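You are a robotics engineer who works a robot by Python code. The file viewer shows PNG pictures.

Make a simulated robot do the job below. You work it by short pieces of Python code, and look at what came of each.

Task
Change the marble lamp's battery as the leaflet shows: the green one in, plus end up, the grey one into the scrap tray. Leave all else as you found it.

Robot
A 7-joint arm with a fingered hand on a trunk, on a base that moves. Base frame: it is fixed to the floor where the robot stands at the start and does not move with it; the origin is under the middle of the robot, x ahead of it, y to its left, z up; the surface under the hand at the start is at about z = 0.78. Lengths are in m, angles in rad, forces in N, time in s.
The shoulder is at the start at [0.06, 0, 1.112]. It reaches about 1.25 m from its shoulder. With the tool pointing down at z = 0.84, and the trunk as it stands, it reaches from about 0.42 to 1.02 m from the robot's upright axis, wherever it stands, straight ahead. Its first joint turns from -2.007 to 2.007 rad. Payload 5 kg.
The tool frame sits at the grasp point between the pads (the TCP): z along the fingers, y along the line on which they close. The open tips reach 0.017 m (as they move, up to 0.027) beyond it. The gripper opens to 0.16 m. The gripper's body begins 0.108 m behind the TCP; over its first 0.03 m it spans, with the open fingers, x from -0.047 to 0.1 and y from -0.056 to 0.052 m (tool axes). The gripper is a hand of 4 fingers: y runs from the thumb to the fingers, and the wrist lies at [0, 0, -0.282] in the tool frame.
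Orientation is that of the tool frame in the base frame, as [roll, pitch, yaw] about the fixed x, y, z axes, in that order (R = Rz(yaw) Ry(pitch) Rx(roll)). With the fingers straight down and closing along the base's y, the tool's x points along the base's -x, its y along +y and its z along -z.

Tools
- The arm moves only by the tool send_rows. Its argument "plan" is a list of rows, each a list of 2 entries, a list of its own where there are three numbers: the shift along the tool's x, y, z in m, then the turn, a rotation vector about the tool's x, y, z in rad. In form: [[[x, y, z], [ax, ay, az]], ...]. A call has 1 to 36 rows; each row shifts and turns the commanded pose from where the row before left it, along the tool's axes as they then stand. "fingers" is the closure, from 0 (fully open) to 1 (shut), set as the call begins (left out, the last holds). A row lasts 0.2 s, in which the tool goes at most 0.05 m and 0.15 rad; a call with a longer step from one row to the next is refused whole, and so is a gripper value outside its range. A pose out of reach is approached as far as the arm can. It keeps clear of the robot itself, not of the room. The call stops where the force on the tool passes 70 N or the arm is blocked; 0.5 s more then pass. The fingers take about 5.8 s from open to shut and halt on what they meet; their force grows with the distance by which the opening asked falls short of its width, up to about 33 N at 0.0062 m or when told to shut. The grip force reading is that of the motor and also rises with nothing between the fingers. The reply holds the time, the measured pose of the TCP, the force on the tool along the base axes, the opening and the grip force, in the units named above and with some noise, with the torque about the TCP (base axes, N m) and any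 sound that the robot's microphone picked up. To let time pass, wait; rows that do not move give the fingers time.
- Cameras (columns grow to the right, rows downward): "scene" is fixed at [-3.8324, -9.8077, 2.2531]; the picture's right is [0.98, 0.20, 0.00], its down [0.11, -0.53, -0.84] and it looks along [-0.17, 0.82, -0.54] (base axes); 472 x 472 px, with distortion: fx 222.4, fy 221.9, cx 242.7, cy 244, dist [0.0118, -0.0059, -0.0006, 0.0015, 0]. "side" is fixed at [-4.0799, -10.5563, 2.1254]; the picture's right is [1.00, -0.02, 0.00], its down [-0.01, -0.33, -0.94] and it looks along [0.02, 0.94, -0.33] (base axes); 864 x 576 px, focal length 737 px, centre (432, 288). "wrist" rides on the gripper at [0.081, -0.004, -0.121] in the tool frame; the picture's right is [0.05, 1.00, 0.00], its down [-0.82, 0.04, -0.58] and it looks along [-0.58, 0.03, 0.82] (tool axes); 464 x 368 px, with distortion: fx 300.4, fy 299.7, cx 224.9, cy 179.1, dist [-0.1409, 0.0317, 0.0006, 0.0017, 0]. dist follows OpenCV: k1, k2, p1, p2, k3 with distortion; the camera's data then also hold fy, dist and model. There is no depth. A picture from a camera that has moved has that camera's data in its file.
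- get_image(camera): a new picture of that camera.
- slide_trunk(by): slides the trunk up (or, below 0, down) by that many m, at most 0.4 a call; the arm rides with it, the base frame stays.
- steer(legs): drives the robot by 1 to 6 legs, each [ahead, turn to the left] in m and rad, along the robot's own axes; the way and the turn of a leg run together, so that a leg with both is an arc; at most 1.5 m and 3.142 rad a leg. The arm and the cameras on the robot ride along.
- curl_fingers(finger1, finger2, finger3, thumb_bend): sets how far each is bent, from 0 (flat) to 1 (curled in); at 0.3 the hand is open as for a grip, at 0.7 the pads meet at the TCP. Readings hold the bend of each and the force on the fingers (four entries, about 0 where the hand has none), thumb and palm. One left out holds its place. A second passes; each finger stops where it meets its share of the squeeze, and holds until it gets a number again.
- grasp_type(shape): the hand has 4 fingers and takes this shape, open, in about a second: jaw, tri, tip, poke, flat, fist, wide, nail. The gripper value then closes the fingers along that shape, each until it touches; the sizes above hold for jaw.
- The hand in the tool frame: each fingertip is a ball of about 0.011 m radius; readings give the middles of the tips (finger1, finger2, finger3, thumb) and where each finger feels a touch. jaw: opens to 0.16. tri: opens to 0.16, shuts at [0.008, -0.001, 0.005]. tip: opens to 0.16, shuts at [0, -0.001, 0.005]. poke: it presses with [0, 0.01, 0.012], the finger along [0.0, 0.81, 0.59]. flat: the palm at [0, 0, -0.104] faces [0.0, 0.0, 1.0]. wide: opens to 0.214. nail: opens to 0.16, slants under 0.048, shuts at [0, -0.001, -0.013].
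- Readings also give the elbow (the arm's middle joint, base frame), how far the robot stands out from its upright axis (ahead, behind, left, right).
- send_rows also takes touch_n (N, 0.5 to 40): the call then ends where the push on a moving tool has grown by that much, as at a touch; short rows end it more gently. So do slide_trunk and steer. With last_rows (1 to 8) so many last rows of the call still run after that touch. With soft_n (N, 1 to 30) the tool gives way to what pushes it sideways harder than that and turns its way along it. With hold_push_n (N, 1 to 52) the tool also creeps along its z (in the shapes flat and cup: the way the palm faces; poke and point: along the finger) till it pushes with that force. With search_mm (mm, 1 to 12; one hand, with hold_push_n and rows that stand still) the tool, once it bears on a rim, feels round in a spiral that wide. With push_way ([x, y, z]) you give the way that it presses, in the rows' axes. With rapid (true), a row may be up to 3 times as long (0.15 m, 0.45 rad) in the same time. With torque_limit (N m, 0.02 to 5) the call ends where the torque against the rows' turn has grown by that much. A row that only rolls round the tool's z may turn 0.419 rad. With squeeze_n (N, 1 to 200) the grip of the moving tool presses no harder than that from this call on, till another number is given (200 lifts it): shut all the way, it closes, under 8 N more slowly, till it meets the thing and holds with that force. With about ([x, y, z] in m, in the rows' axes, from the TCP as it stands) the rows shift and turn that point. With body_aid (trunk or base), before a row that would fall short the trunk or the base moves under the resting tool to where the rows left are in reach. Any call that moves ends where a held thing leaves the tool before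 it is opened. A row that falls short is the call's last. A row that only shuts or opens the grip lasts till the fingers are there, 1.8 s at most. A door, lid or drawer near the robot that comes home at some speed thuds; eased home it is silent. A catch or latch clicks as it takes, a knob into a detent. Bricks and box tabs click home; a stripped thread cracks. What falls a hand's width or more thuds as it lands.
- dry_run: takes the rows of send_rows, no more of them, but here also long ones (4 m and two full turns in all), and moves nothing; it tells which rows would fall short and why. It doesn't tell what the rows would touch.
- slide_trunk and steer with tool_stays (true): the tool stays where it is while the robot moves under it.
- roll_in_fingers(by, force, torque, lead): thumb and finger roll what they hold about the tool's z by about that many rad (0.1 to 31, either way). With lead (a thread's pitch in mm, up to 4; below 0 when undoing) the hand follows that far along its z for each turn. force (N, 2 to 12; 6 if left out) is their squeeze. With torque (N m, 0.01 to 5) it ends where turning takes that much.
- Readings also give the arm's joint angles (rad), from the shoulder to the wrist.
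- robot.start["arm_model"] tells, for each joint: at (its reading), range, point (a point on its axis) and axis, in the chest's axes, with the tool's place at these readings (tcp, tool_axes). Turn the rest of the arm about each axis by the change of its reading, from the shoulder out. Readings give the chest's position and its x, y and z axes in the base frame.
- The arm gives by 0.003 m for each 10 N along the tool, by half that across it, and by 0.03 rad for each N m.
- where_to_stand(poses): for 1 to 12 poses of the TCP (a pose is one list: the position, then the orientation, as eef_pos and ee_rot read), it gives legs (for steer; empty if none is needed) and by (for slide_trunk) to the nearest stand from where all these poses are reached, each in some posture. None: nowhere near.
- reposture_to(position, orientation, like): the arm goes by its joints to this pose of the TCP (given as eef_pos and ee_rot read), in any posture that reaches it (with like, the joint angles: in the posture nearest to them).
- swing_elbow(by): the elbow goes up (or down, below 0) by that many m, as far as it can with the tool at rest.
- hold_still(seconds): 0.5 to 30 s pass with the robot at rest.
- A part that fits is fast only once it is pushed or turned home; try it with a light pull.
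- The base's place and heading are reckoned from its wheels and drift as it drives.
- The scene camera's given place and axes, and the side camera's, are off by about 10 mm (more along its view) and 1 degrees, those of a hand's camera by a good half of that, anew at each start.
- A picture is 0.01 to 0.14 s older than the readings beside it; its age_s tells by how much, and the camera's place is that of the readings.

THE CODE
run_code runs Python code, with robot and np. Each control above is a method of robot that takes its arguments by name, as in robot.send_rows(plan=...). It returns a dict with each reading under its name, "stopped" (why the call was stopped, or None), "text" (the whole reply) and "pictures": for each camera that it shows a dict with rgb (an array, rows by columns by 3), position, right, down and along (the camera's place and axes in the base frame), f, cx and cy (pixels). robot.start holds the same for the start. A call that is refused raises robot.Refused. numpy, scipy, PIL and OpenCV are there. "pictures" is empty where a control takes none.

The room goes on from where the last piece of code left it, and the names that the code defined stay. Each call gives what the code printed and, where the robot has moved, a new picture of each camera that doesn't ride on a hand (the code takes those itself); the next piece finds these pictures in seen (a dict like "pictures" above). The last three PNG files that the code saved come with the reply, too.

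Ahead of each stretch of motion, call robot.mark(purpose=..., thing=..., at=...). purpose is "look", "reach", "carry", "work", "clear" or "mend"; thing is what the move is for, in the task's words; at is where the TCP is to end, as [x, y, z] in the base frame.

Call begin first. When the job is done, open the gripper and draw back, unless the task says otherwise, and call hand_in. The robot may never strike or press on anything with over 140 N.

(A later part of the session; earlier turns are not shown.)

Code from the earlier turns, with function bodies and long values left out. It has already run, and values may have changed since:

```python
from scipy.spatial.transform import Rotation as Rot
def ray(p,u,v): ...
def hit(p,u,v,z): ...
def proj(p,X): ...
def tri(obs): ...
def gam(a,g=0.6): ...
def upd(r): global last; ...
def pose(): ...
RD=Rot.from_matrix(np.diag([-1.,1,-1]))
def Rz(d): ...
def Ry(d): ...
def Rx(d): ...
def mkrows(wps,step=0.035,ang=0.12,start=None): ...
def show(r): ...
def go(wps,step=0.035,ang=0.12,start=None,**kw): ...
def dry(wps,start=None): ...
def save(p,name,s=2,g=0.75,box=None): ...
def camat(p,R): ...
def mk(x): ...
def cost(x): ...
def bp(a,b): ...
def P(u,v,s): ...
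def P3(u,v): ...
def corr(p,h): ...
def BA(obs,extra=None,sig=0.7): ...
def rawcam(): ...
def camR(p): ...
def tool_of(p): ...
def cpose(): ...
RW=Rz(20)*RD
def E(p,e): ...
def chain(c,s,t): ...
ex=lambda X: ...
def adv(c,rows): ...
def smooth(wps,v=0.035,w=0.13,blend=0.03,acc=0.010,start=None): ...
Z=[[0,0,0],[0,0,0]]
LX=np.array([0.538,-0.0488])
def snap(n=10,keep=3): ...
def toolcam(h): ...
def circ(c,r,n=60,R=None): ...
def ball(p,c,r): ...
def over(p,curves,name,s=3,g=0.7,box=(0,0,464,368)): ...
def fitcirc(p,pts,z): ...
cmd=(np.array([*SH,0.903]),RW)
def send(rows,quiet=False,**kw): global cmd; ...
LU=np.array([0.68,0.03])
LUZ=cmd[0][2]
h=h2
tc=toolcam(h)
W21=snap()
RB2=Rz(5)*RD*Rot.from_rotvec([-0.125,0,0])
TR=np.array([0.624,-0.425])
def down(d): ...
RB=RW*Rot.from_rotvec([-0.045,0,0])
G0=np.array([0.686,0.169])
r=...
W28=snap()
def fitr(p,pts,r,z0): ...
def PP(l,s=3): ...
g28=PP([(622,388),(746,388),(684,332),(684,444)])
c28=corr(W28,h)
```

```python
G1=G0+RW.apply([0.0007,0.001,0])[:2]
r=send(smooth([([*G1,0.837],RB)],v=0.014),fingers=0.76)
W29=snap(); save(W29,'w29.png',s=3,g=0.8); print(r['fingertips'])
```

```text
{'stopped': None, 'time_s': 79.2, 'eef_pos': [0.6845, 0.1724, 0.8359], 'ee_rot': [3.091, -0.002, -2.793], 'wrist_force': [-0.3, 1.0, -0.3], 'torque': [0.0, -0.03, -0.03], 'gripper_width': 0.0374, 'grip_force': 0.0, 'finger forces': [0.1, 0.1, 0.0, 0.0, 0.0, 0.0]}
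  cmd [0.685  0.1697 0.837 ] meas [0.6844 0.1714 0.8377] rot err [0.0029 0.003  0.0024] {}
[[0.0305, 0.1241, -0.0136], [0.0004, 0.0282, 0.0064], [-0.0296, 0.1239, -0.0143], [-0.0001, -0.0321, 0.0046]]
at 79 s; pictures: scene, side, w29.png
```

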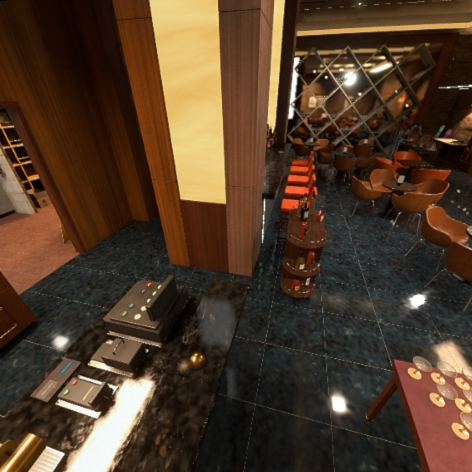

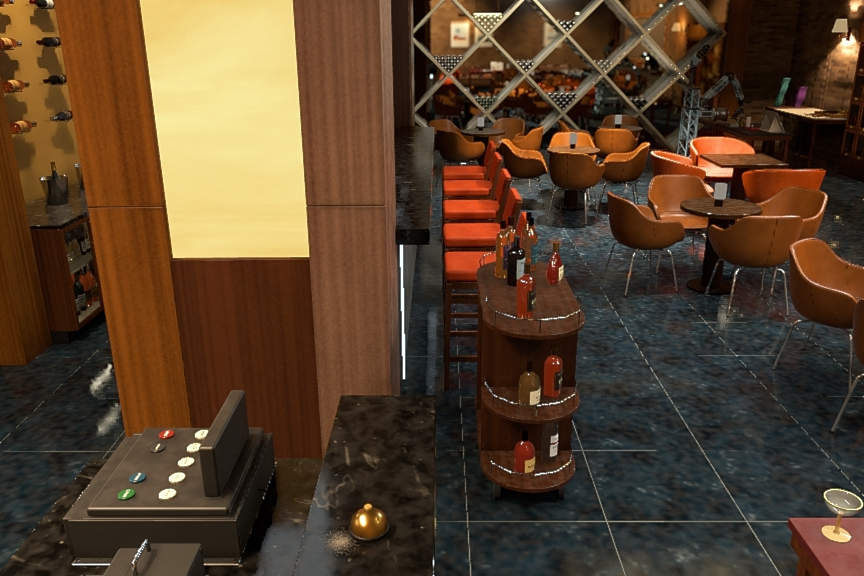

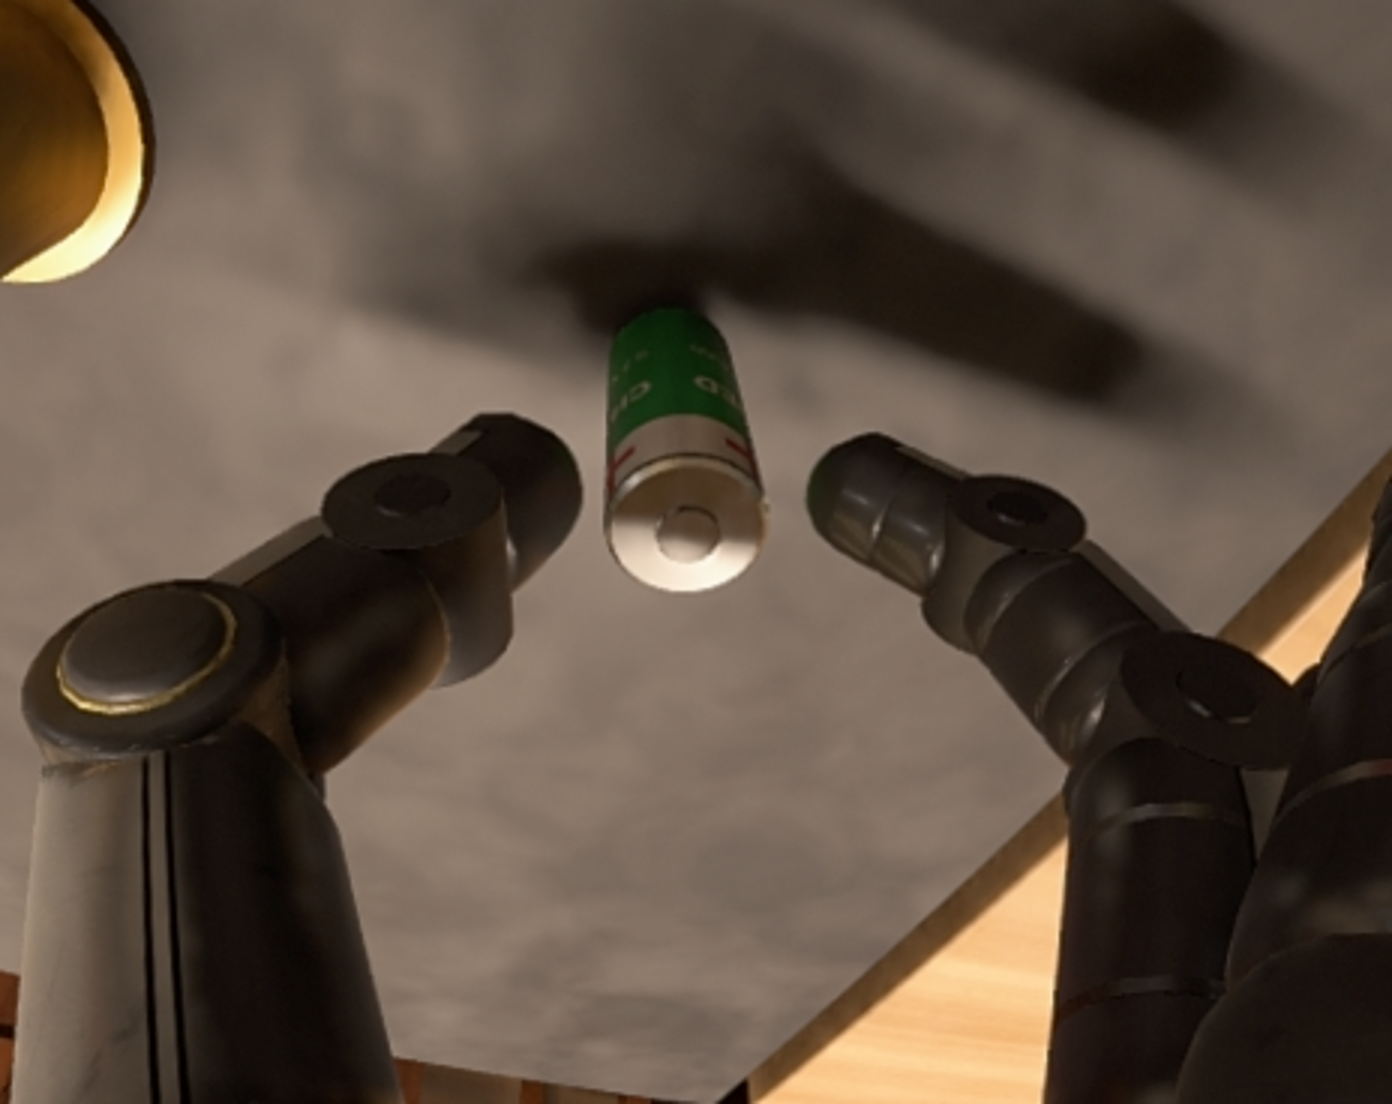

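```python
print('green',fitr(tc,PP([(605,524),(768,524),(686,459),(686,591)]),0.0128,0.0))
r=send([Z],fingers=1.0,squeeze_n=8); print(r['fingertips'])
W30=snap(); save(W30,'w30.png',s=3,g=0.8)
```

```text
green [ 0.0021 -0.0017 -0.0055]
{'stopped': None, 'time_s': 80.8, 'eef_pos': [0.6844, 0.1726, 0.8362], 'ee_rot': [3.093, -0.002, -2.791], 'wrist_force': [-0.4, 1.0, 0.4], 'torque': [-0.02, 0.01, 0.01], 'gripper_width': 0.0217, 'grip_force': 7.9, 'finger forces': [0.0, 7.4, 0.1, 0.0, 7.2, 0.1]}
  cmd [0.685  0.1697 0.837 ] meas [0.6843 0.1715 0.8379] rot err [0.0028 0.0029 0.0027] {'mean force': [0.26, -0.26, -0.05], 'touch': [None, [0.0009, 0.0128, 0.0045], None, [-0.0013, -0.0128, 0.0049]]}
[[0.0299, 0.1095, -0.0028], [-0.0001, 0.0212, 0.0058], [-0.0301, 0.1091, -0.0032], [-0.0003, -0.023, 0.0036]]
at 81 s; pictures: scene, side, w30.png
```

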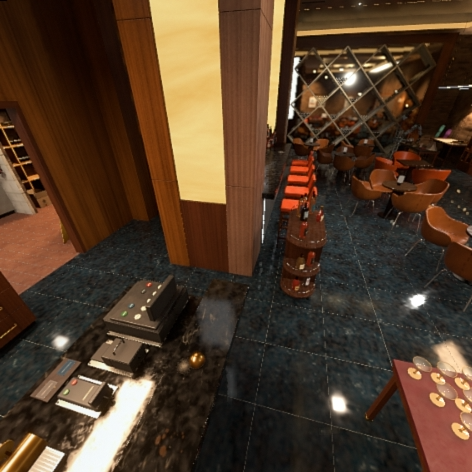

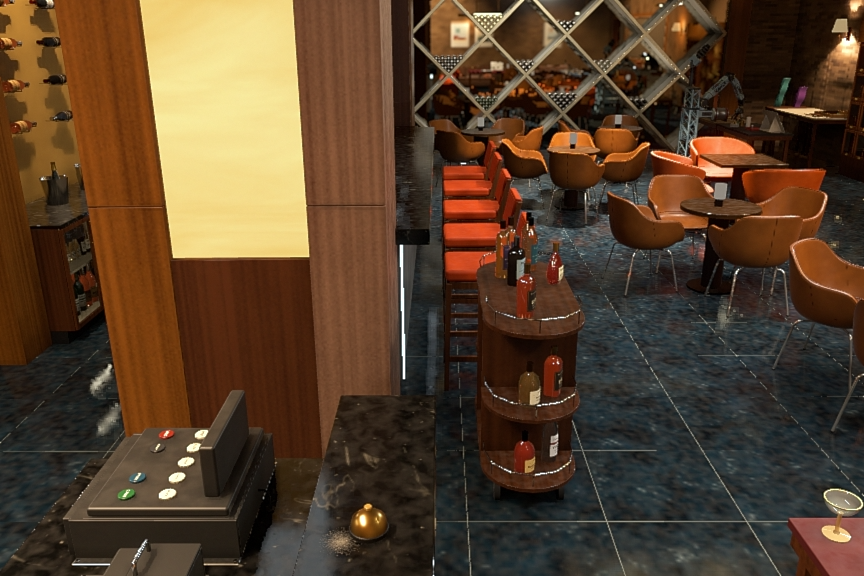

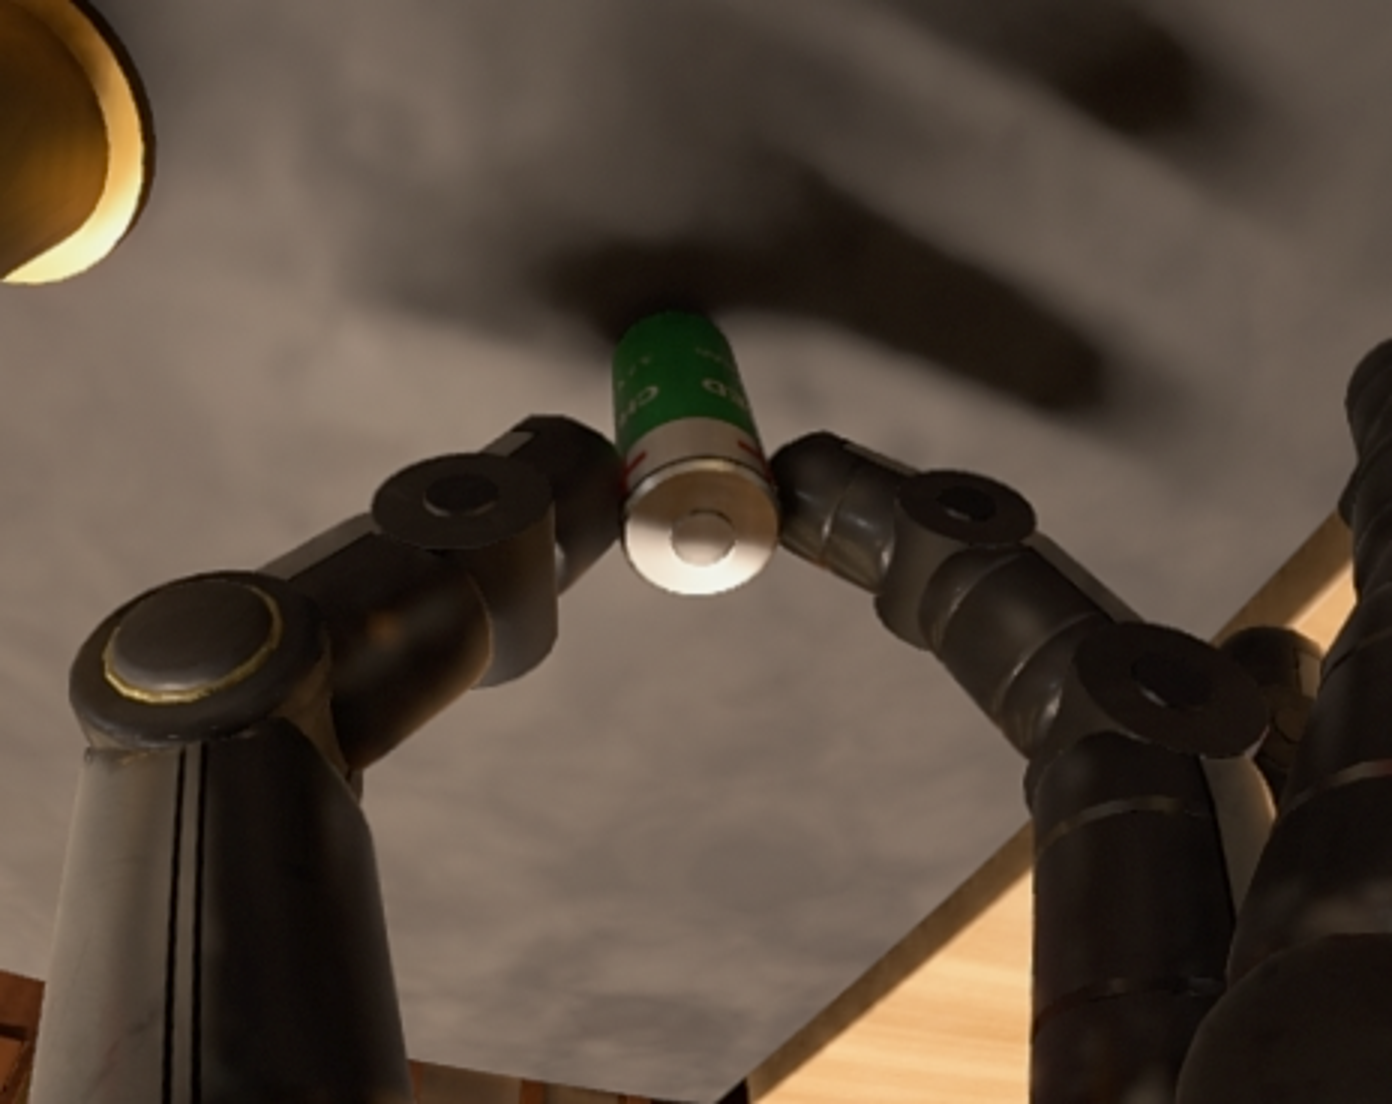

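```python
B0=LX+RW.apply([0,-0.002,0])[:2]
robot.mark(purpose='carry',thing='green battery',at=[*B0,0.877])
RB3=RW*Rot.from_rotvec([-0.065,0,0])
r=send(smooth([([*G1,0.955],RB),([*B0,0.955],RB),([*B0,0.923],RB3)],v=0.03,blend=0.05,acc=0.007)+[Z])
W31=snap(); save(W31,'w31.png',s=3,g=0.8); save(W31,'w31z.png',s=8,g=0.8,box=(170,60,290,205))
```

```text
{'stopped': None, 'time_s': 84.8, 'eef_pos': [0.5391, -0.0492, 0.9224], 'ee_rot': [3.077, -0.001, -2.792], 'wrist_force': [0.1, 0.2, -1.8], 'torque': [0.02, 0.0, 0.03], 'gripper_width': 0.0218, 'grip_force': 7.9, 'finger forces': [0.0, 7.1, 0.0, 0.0, 7.2, 0.0]}
  cmd [ 0.5387 -0.0507  0.923 ] meas [ 0.5384 -0.0497  0.9245] rot err [-0.0046  0.0013 -0.0006] {'touch': [None, [0.0015, 0.0131, 0.0056], None, [-0.0014, -0.0132, 0.0052]]}
at 85 s; pictures: scene, side, w31.png, w31z.png
```

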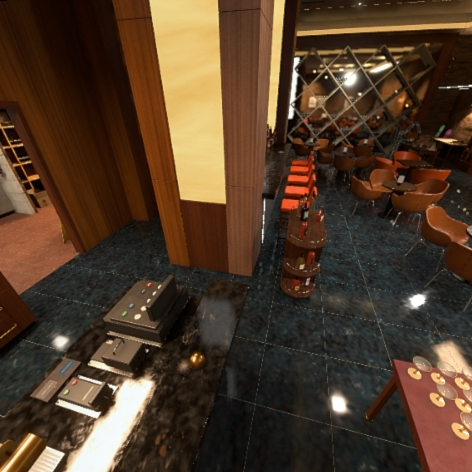

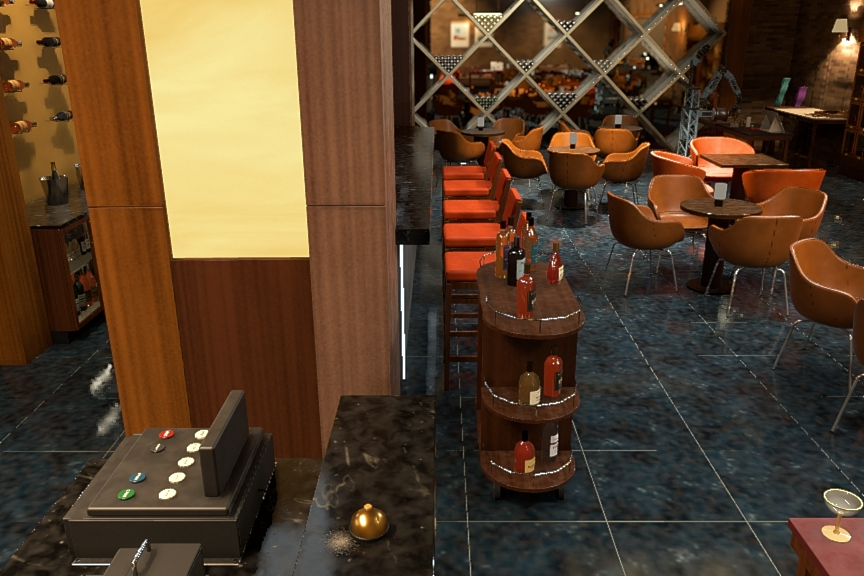

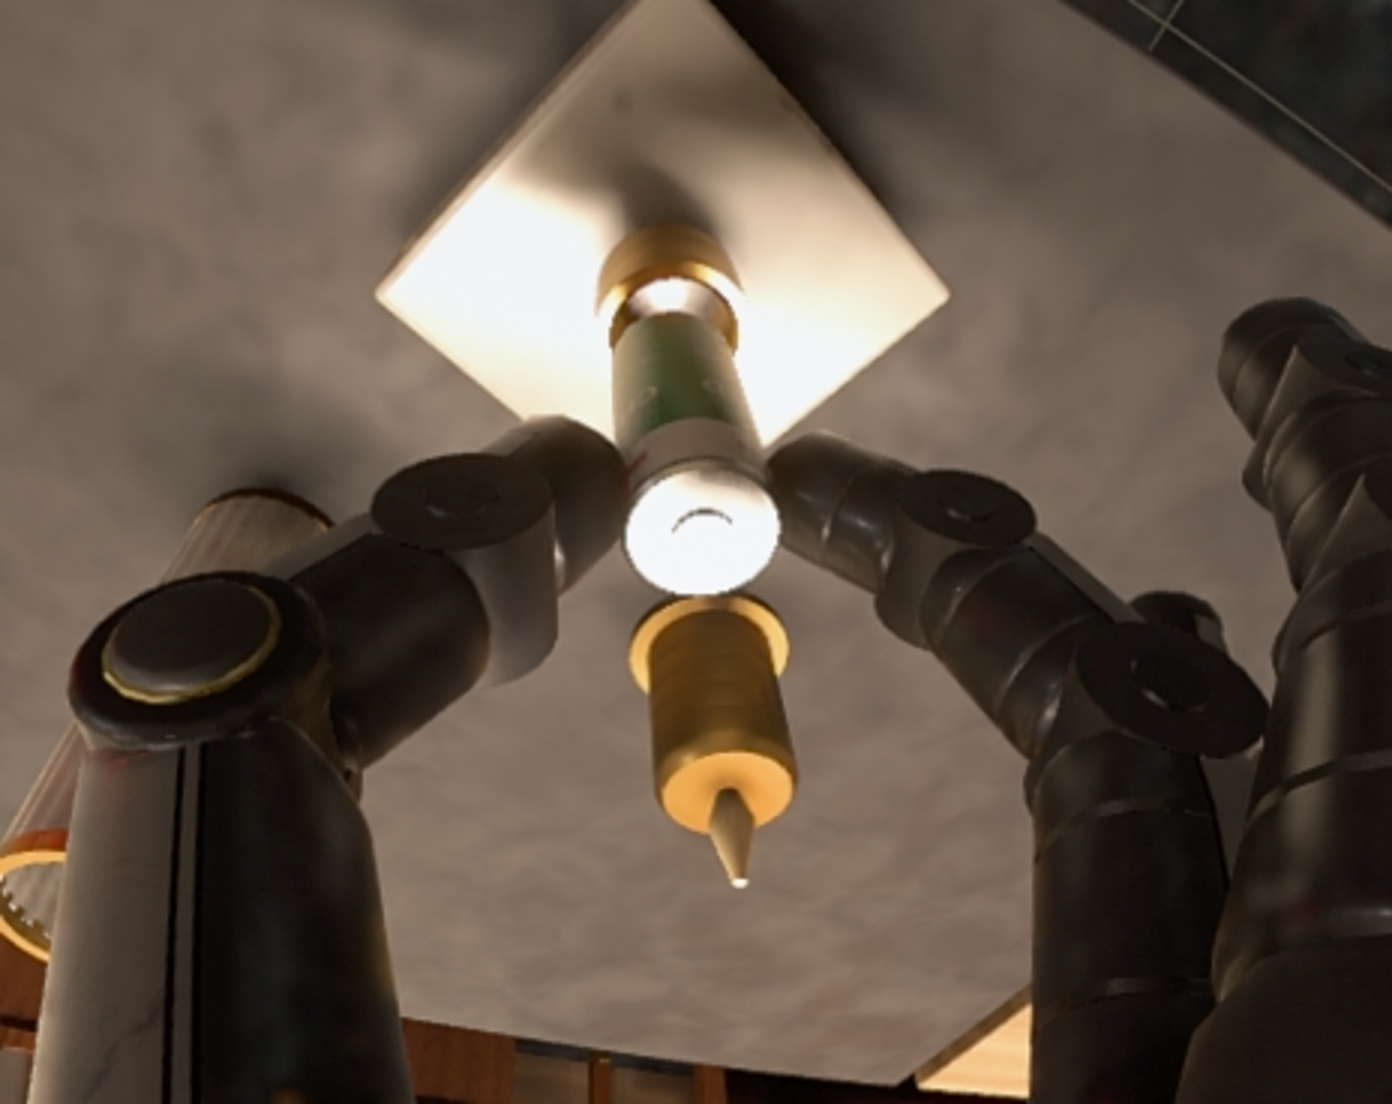

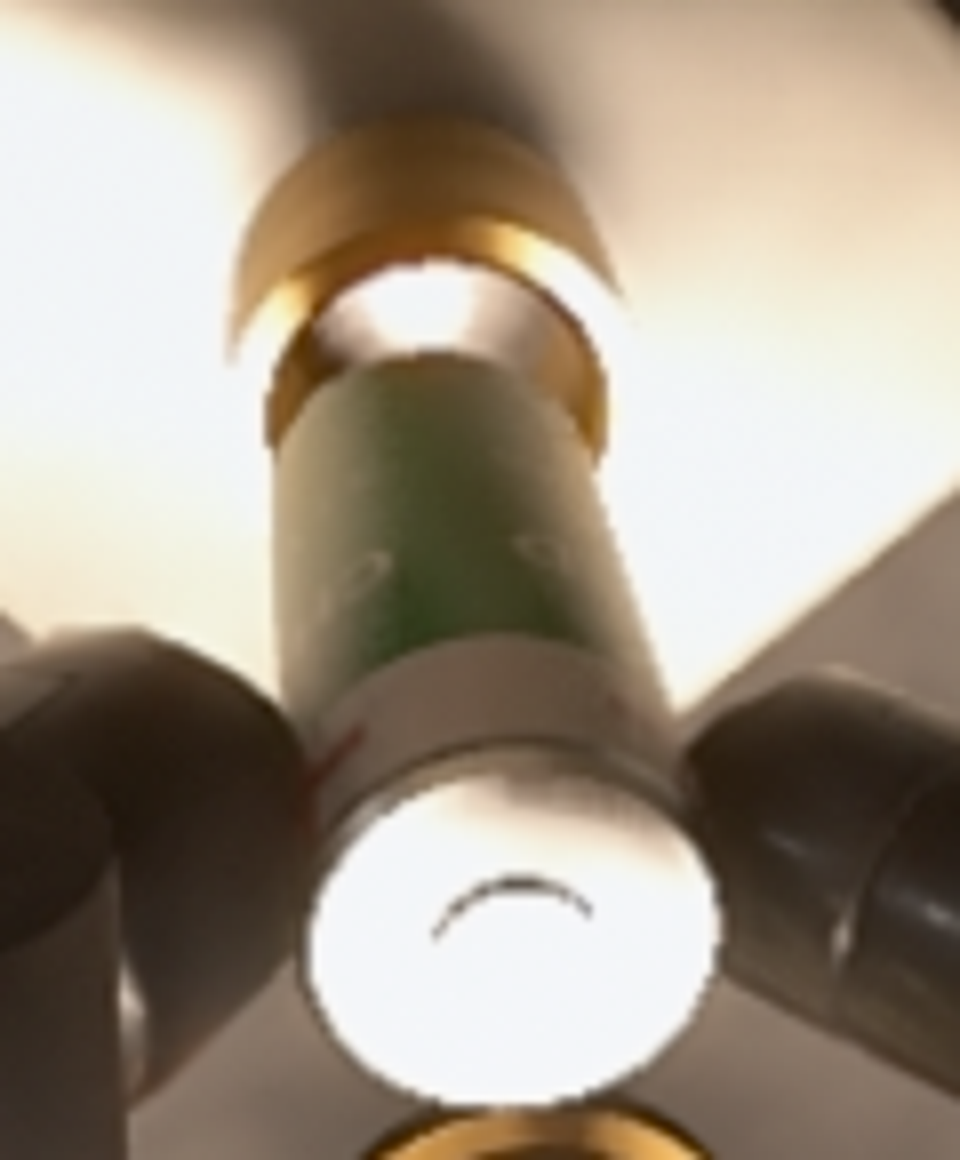

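```python
c31=corr(W31,h); zt=tool_of(W31)[0][2]
def PZ(l,s,box): return [P(box[0]*s+u,box[1]*s+v,s) for u,v in l]
bx=(170,60)
print('socket',fitcirc(c31,PZ([(264,420),(608,410),(435,258),(320,305),(560,305)],8,bx),0.8505))
print('base',np.mean([hit(c31,*P(u,v,3),0.8185) for u,v in [(375,294),(952,296)]],0))
print('top',fitcirc(c31,PZ([(300,940),(728,920),(515,755),(515,1106)],8,bx),zt+0.006))
print('foot',fitcirc(c31,PZ([(275,470),(590,455),(430,351),(330,383),(530,380)],8,bx),zt-0.059))
print('foot W29',fitcirc(corr(W29,h),PP([(609,360),(728,355),(667,307)]),tool_of(W29)[0][2]-0.059),fitcirc(corr(W29,h),PP([(605,524),(768,524),(686,459),(686,591)]),tool_of(W29)[0][2]+0.006))
```

```text
socket (array([ 0.5376, -0.0492,  0.015 ]), np.float64(7.845880691218984e-05))
base [ 0.5374 -0.0484  0.8185]
top (array([ 0.5365, -0.0498,  0.0127]), np.float64(1.245354573703103e-05))
foot (array([ 0.5387, -0.0501,  0.0134]), np.float64(0.0001994919613635942))
foot W29 (array([0.6841, 0.1692, 0.013 ]), np.float64(1.8294393777651408e-14)) (array([0.6827, 0.1686, 0.0128]), np.float64(8.904511087002437e-05))
at 85 s; pictures: none, as the robot has not moved
```

```python
def mv(v): return [cmd[1].inv().apply(v).tolist(),[0,0,0]]
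r=send([mv([-0.0004,0.0002,-0.004])]*2+[down(0.003)]*10+[down(0.002)]*7,touch_n=3)
W32=snap(); save(W32,'w32.png',s=3,g=0.8)
```

```text
{'stopped': "stopped in row 19: the force on the tool changed by as much as was asked; the commanded pose now lies on the row's line, as far along as the tool got", 'time_s': 89.0, 'eef_pos': [0.5374, -0.048, 0.8761], 'ee_rot': [3.078, -0.002, -2.791], 'wrist_force': [0.2, 0.1, -0.5], 'torque': [-0.02, 0.01, 0.01], 'gripper_width': 0.022, 'grip_force': 7.5, 'finger forces': [0.0, 7.3, 0.1, 0.0, 7.4, 0.0]}
  cmd [ 0.538  -0.0503  0.8761] meas [ 0.5377 -0.0474  0.8769] rot err [-0.0032  0.0004  0.0011] {'touch': [None, [0.0011, 0.0131, 0.0051], None, [-0.0015, -0.0137, 0.0045]]}
at 89 s; pictures: scene, side, w32.png
```

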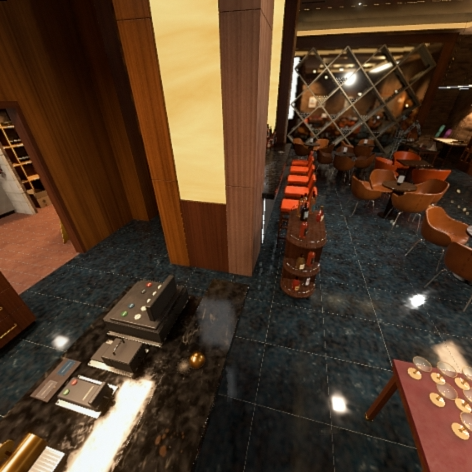

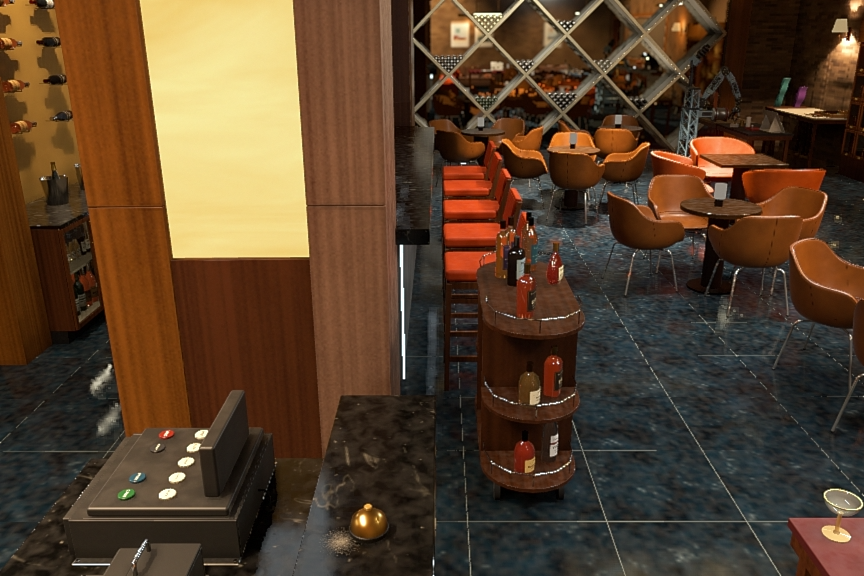

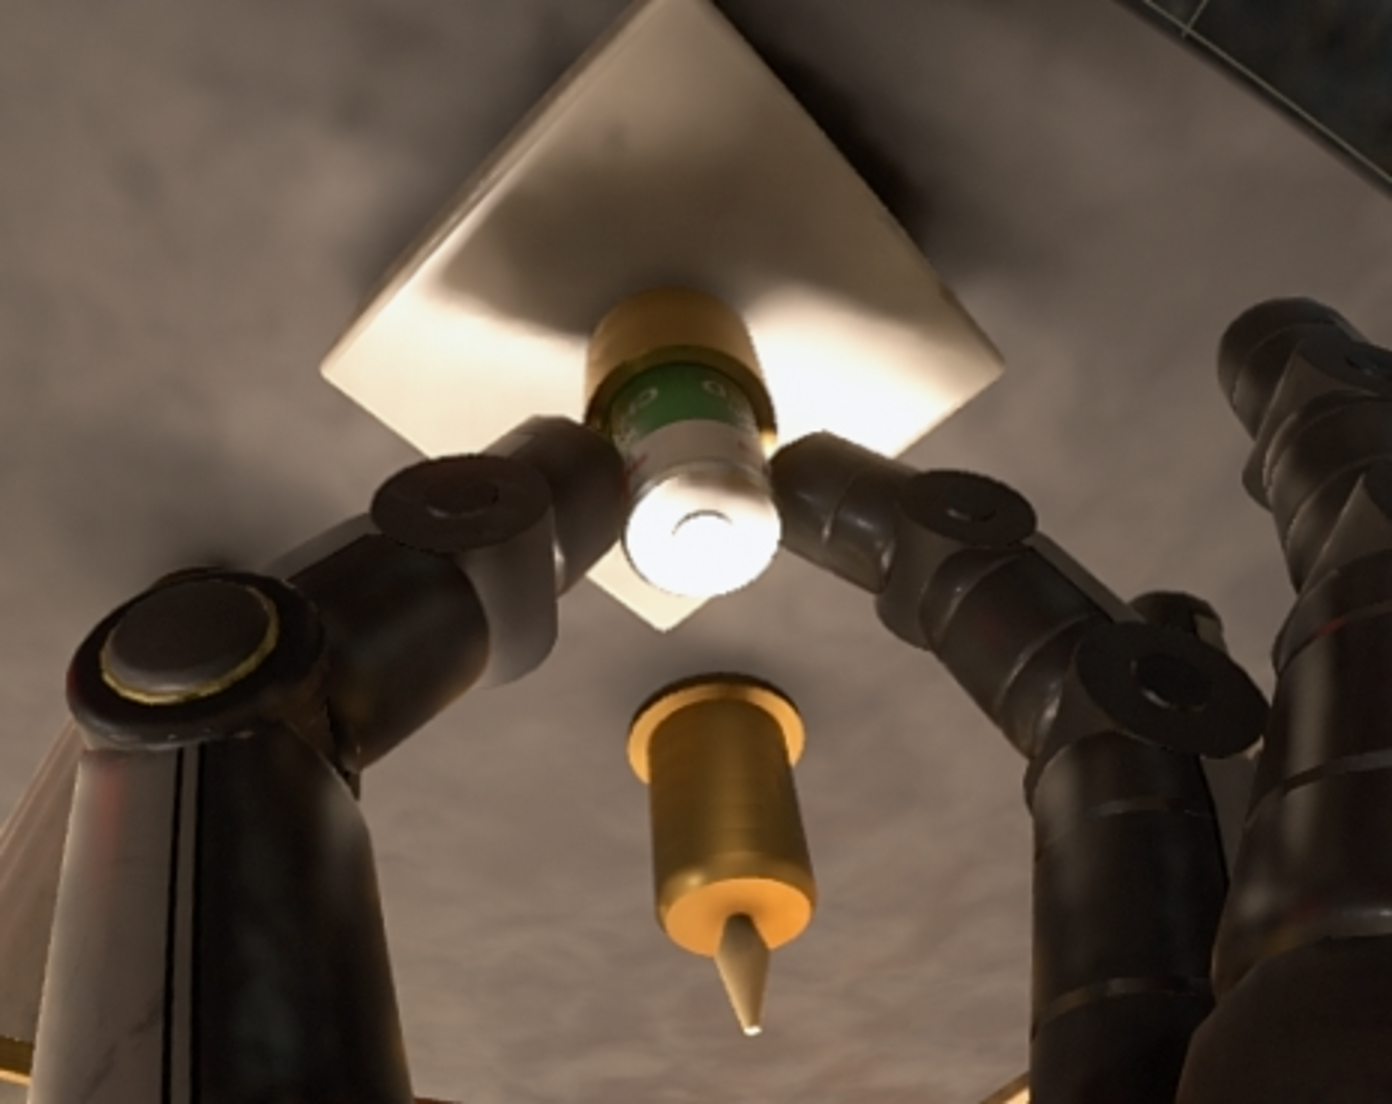

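```python
robot.mark(purpose='clear',thing='green battery',at=[cmd[0][0],cmd[0][1],0.93])
r=upd(robot.grasp_type(shape='jaw')); show(r)
W33=snap(); save(W33,'w33.png',s=3,g=0.8)
RL=RW*Rot.from_rotvec([-0.026,0,0])
if max(r['finger forces'])<0.5:
    robot.mark(purpose='reach',thing='light unit',at=[*LU,LUZ])
    r=send(smooth([([cmd[0][0],cmd[0][1],0.937],RL),([*LU,0.937],RL),([*LU,LUZ],RL)],v=0.028,blend=0.03)+[Z],fingers=0.56,squeeze_n=25)
    W34=snap(); save(W34,'w34.png',s=3,g=0.8)
```

```text
{'stopped': None, 'time_s': 89.9, 'eef_pos': [0.5373, -0.0479, 0.8762], 'ee_rot': [3.078, -0.002, -2.791], 'wrist_force': [-1.1, -0.7, -1.1], 'torque': [-0.02, -0.06, -0.02], 'gripper_width': 0.1596, 'grip_force': 0.0, 'finger forces': [0.1, 0.1, 0.0, 0.0, 0.0, 0.0]}
{'stopped': None, 'time_s': 93.3, 'eef_pos': [0.6775, 0.0319, 0.8289], 'ee_rot': [3.115, -0.005, -2.791], 'wrist_force': [-0.6, 0.4, -0.1], 'torque': [0.02, 0.02, 0.02], 'gripper_width': 0.0703, 'grip_force': 0.1, 'finger forces': [0.1, 0.0, 0.1, 0.1, 0.0, 0.1]}
  cmd [0.68   0.03   0.8276] meas [0.6764 0.0325 0.8295] rot err [-0.0012  0.0007 -0.0004] {}
at 93 s; pictures: scene, side, w33.png, w34.png
```

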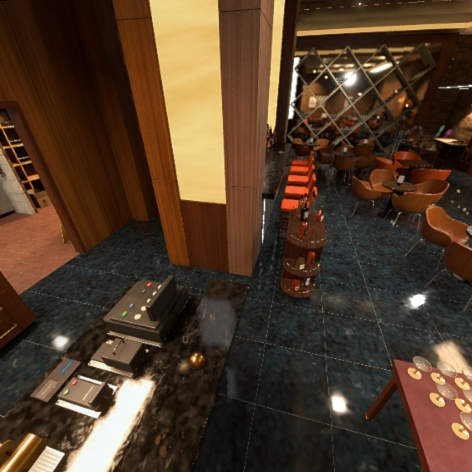

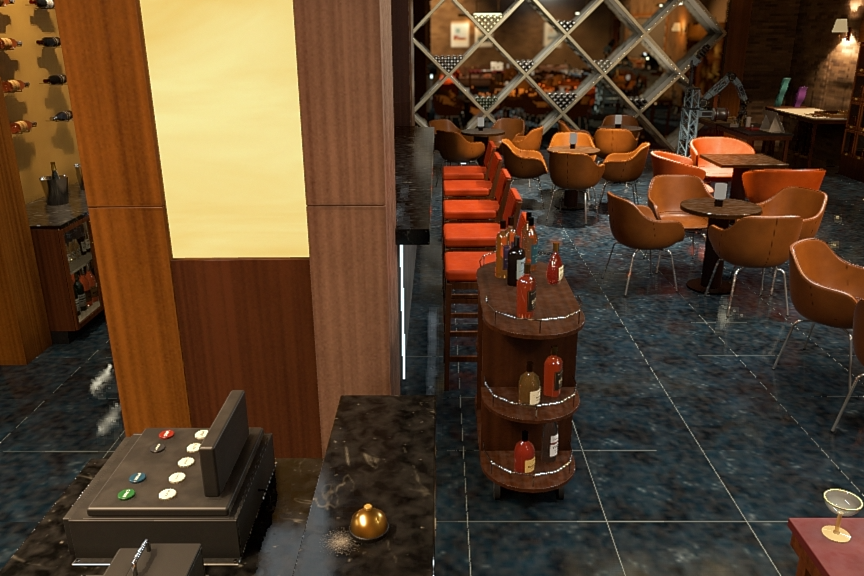

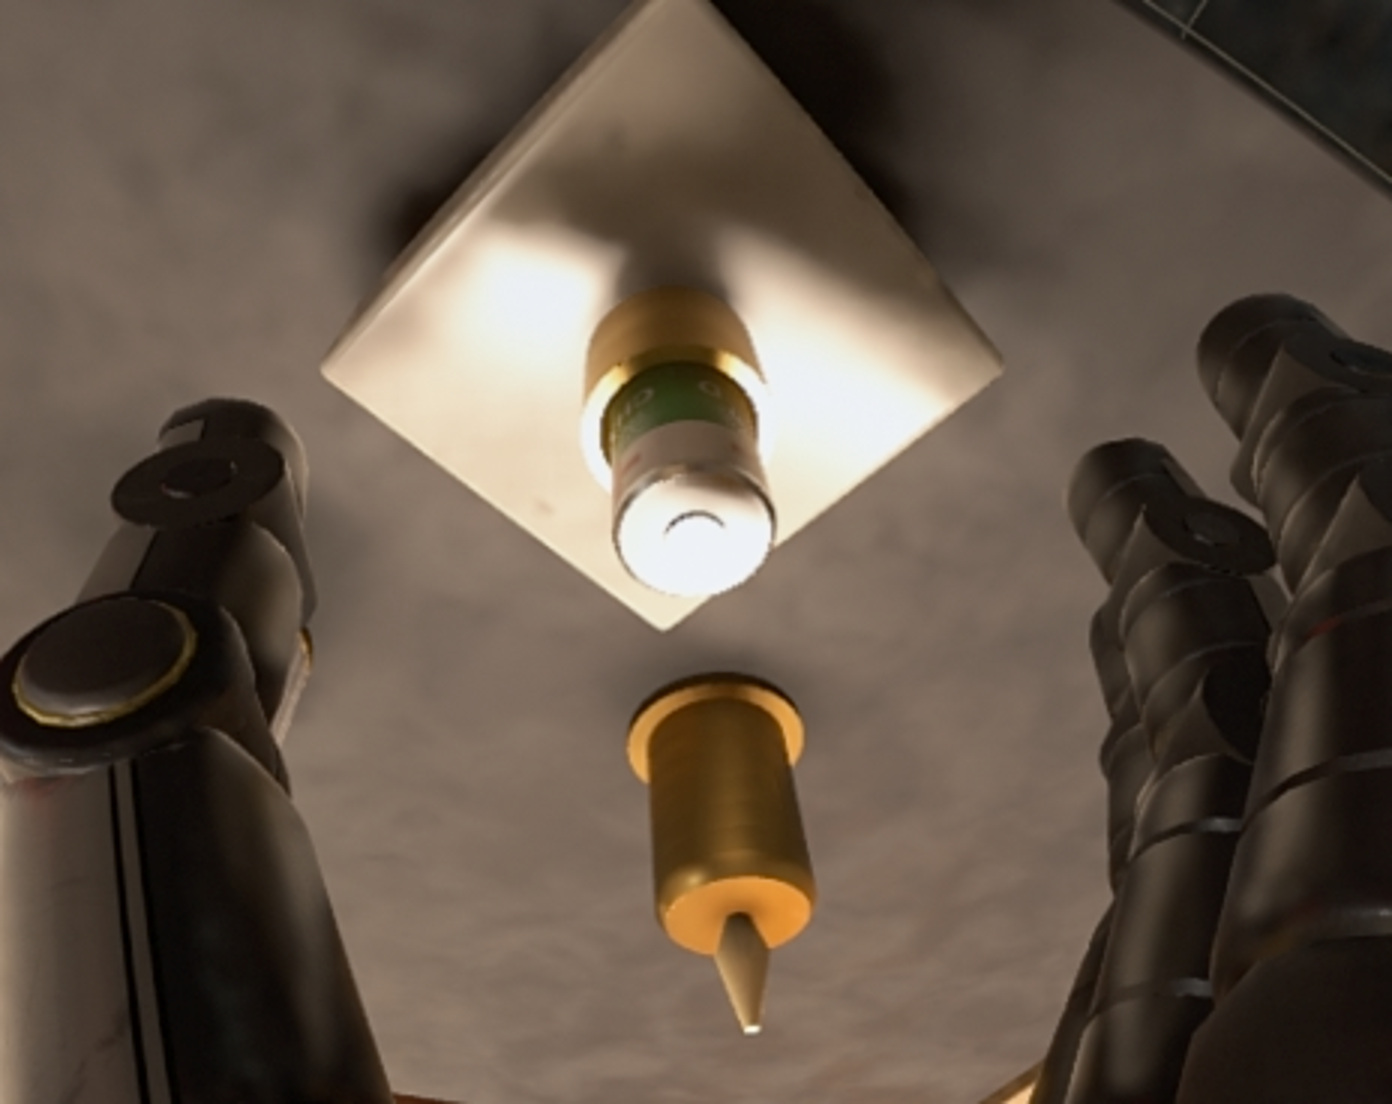

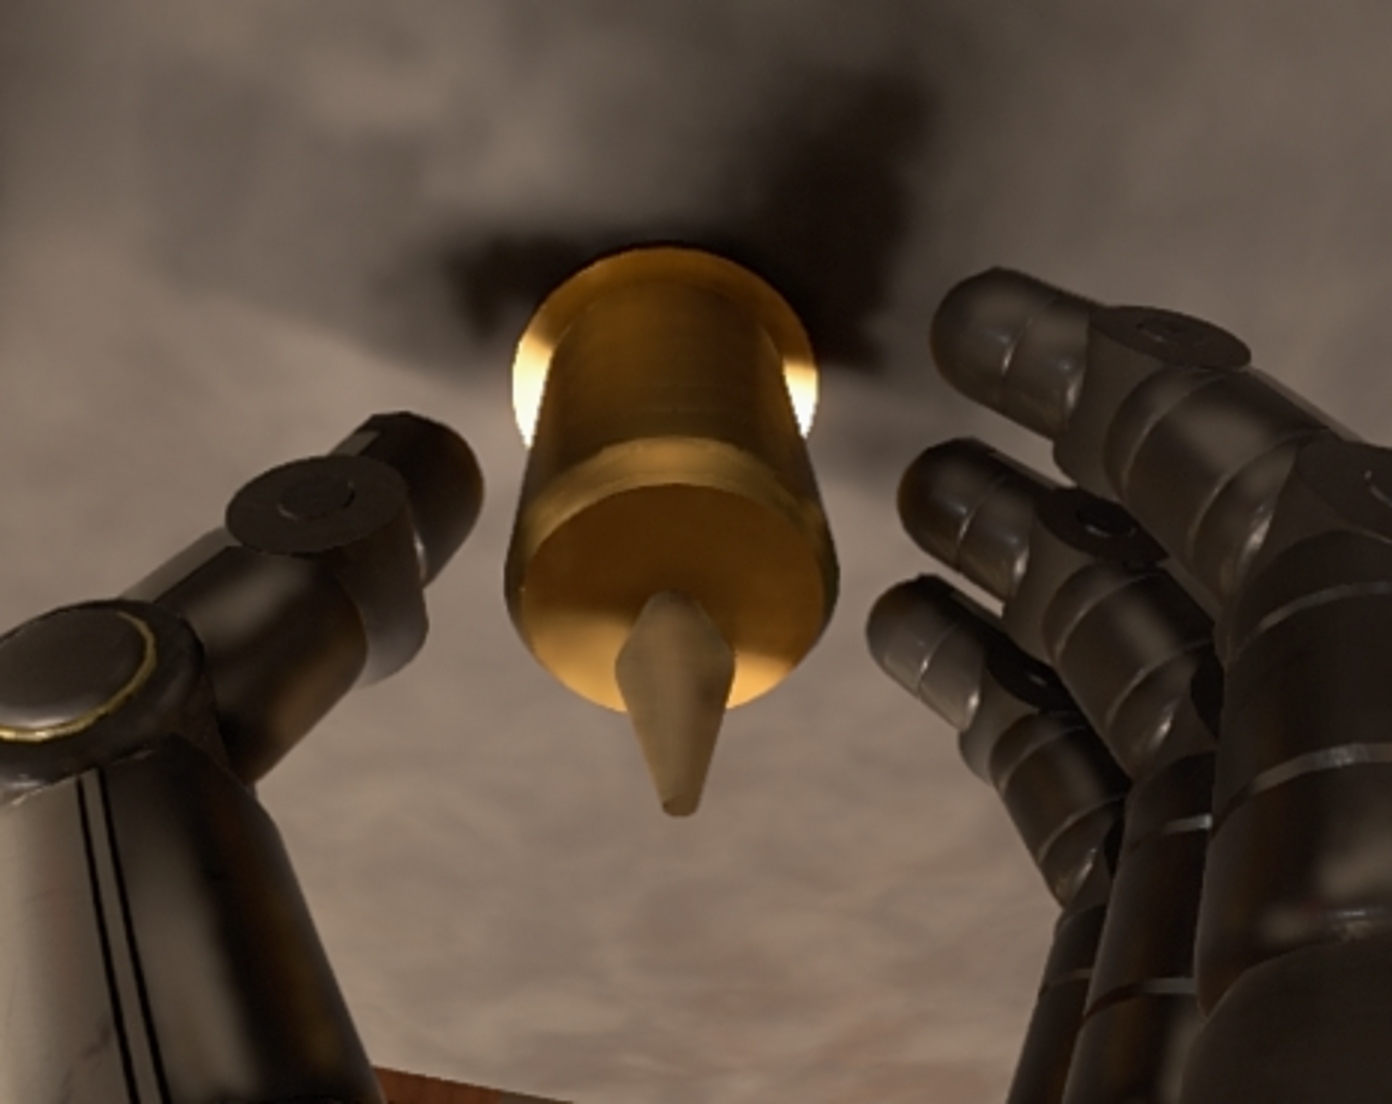

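```python
r=send([[[-0.0004,-0.0018,0],[0,0,0]]]+[Z]*16,fingers=1.0,squeeze_n=25); print(r['fingertips'])
W35=snap(); save(W35,'w35.png',s=3,g=0.8)
```

```text
{'stopped': None, 'time_s': 96.7, 'eef_pos': [0.6791, 0.0312, 0.8277], 'ee_rot': [3.115, -0.005, -2.791], 'wrist_force': [0.1, -0.6, -0.1], 'torque': [0.04, 0.03, 0.02], 'gripper_width': 0.028, 'grip_force': 17.8, 'finger forces': [7.1, 5.3, 5.1, 0.0, 16.4, 0.0]}
  cmd [0.681  0.0284 0.8276] meas [0.6795 0.0293 0.8293] rot err [-0.0006  0.0027 -0.0013] {'mean force': [-0.04, -0.07, 0.21], 'touch': [[0.0227, 0.0038, 0.0066], [-0.0005, 0.0209, 0.0063], [-0.0224, 0.0049, 0.0055], [-0.0002, -0.026, 0.0046]]}
[[0.0296, 0.0079, 0.0069], [0.0007, 0.0302, 0.0068], [-0.0296, 0.0104, 0.0063], [0.0004, -0.0363, 0.004]]
at 97 s; pictures: scene, side, w35.png
```

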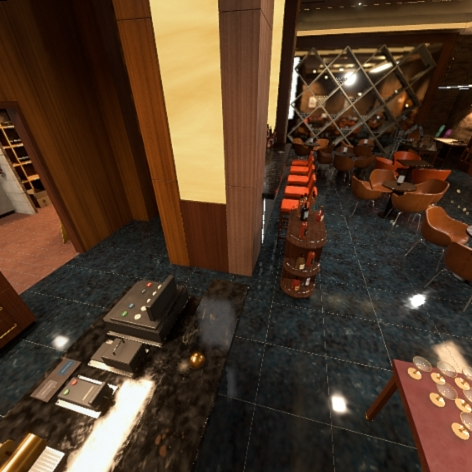

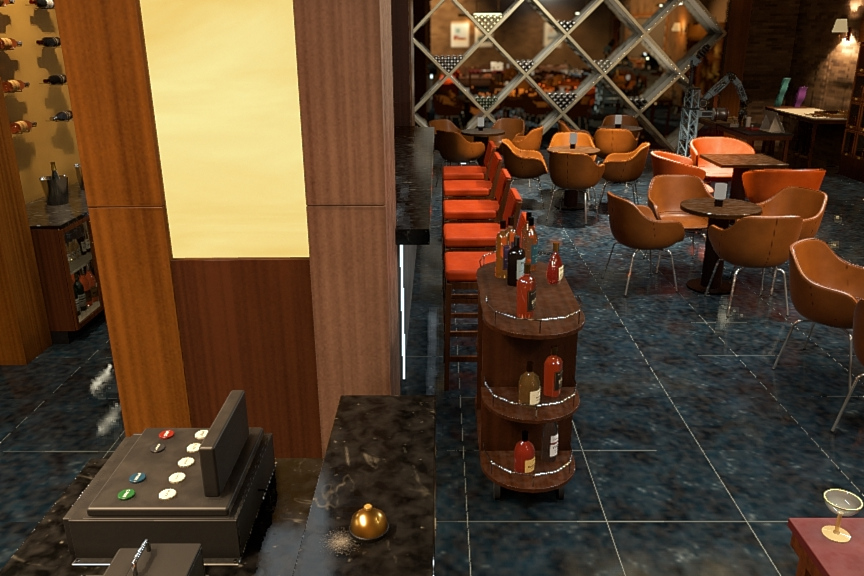

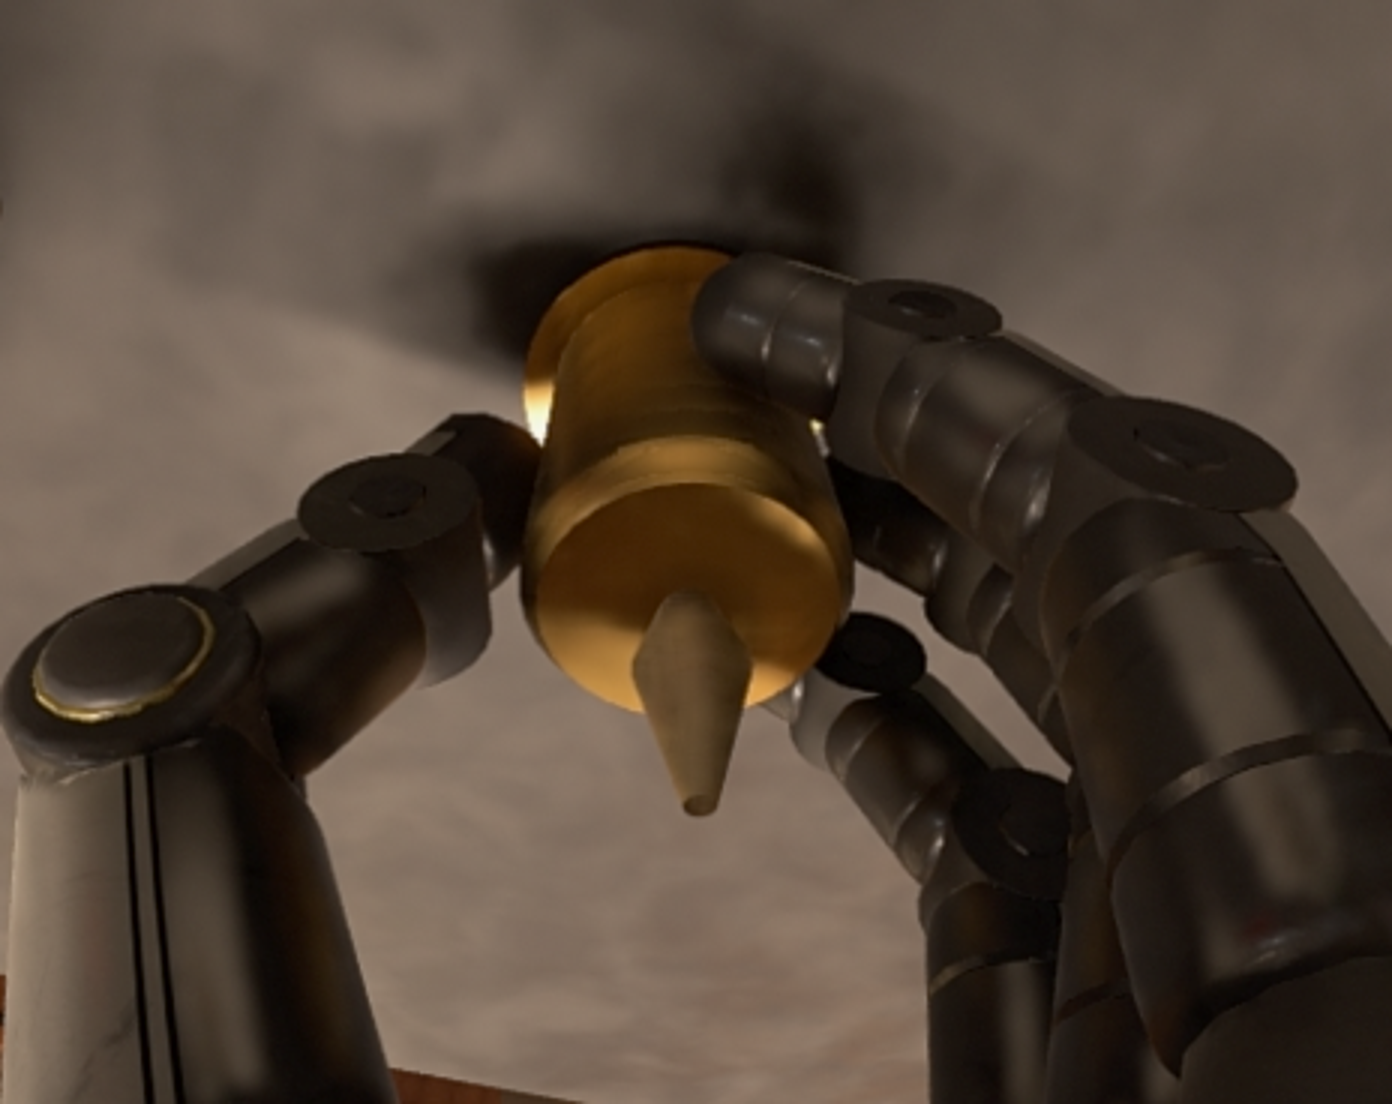

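```python
L0=LX+RW.apply([-0.0005,-0.001,0])[:2]
robot.mark(purpose='carry',thing='light unit',at=[*L0,0.868])
r=send(smooth([([cmd[0][0],cmd[0][1],0.965],RL),([*L0,0.965],RL),([*L0,0.944],RL)],v=0.028,blend=0.05,acc=0.008)+[Z])
W36=snap(); save(W36,'w36.png',s=3,g=0.8); save(W36,'w36z.png',s=7,g=0.7,box=(160,50,300,200))
```

```text
{'stopped': None, 'time_s': 99.9, 'eef_pos': [0.5392, -0.0474, 0.9465], 'ee_rot': [3.115, -0.005, -2.791], 'wrist_force': [-0.5, -0.3, -2.1], 'torque': [0.0, 0.03, 0.0], 'gripper_width': 0.0279, 'grip_force': 24.9, 'finger forces': [9.4, 8.0, 7.6, 0.0, 23.5, 0.0]}
  cmd [ 0.5388 -0.0496  0.944 ] meas [ 0.5398 -0.049   0.9463] rot err [-0.0004  0.0049  0.0015] {'touch': [[0.0232, 0.0045, 0.0062], [0.0004, 0.0216, 0.0066], [-0.0234, 0.0047, 0.0057], [0.0001, -0.0257, 0.0039]]}
at 100 s; pictures: scene, side, w36.png, w36z.png
```

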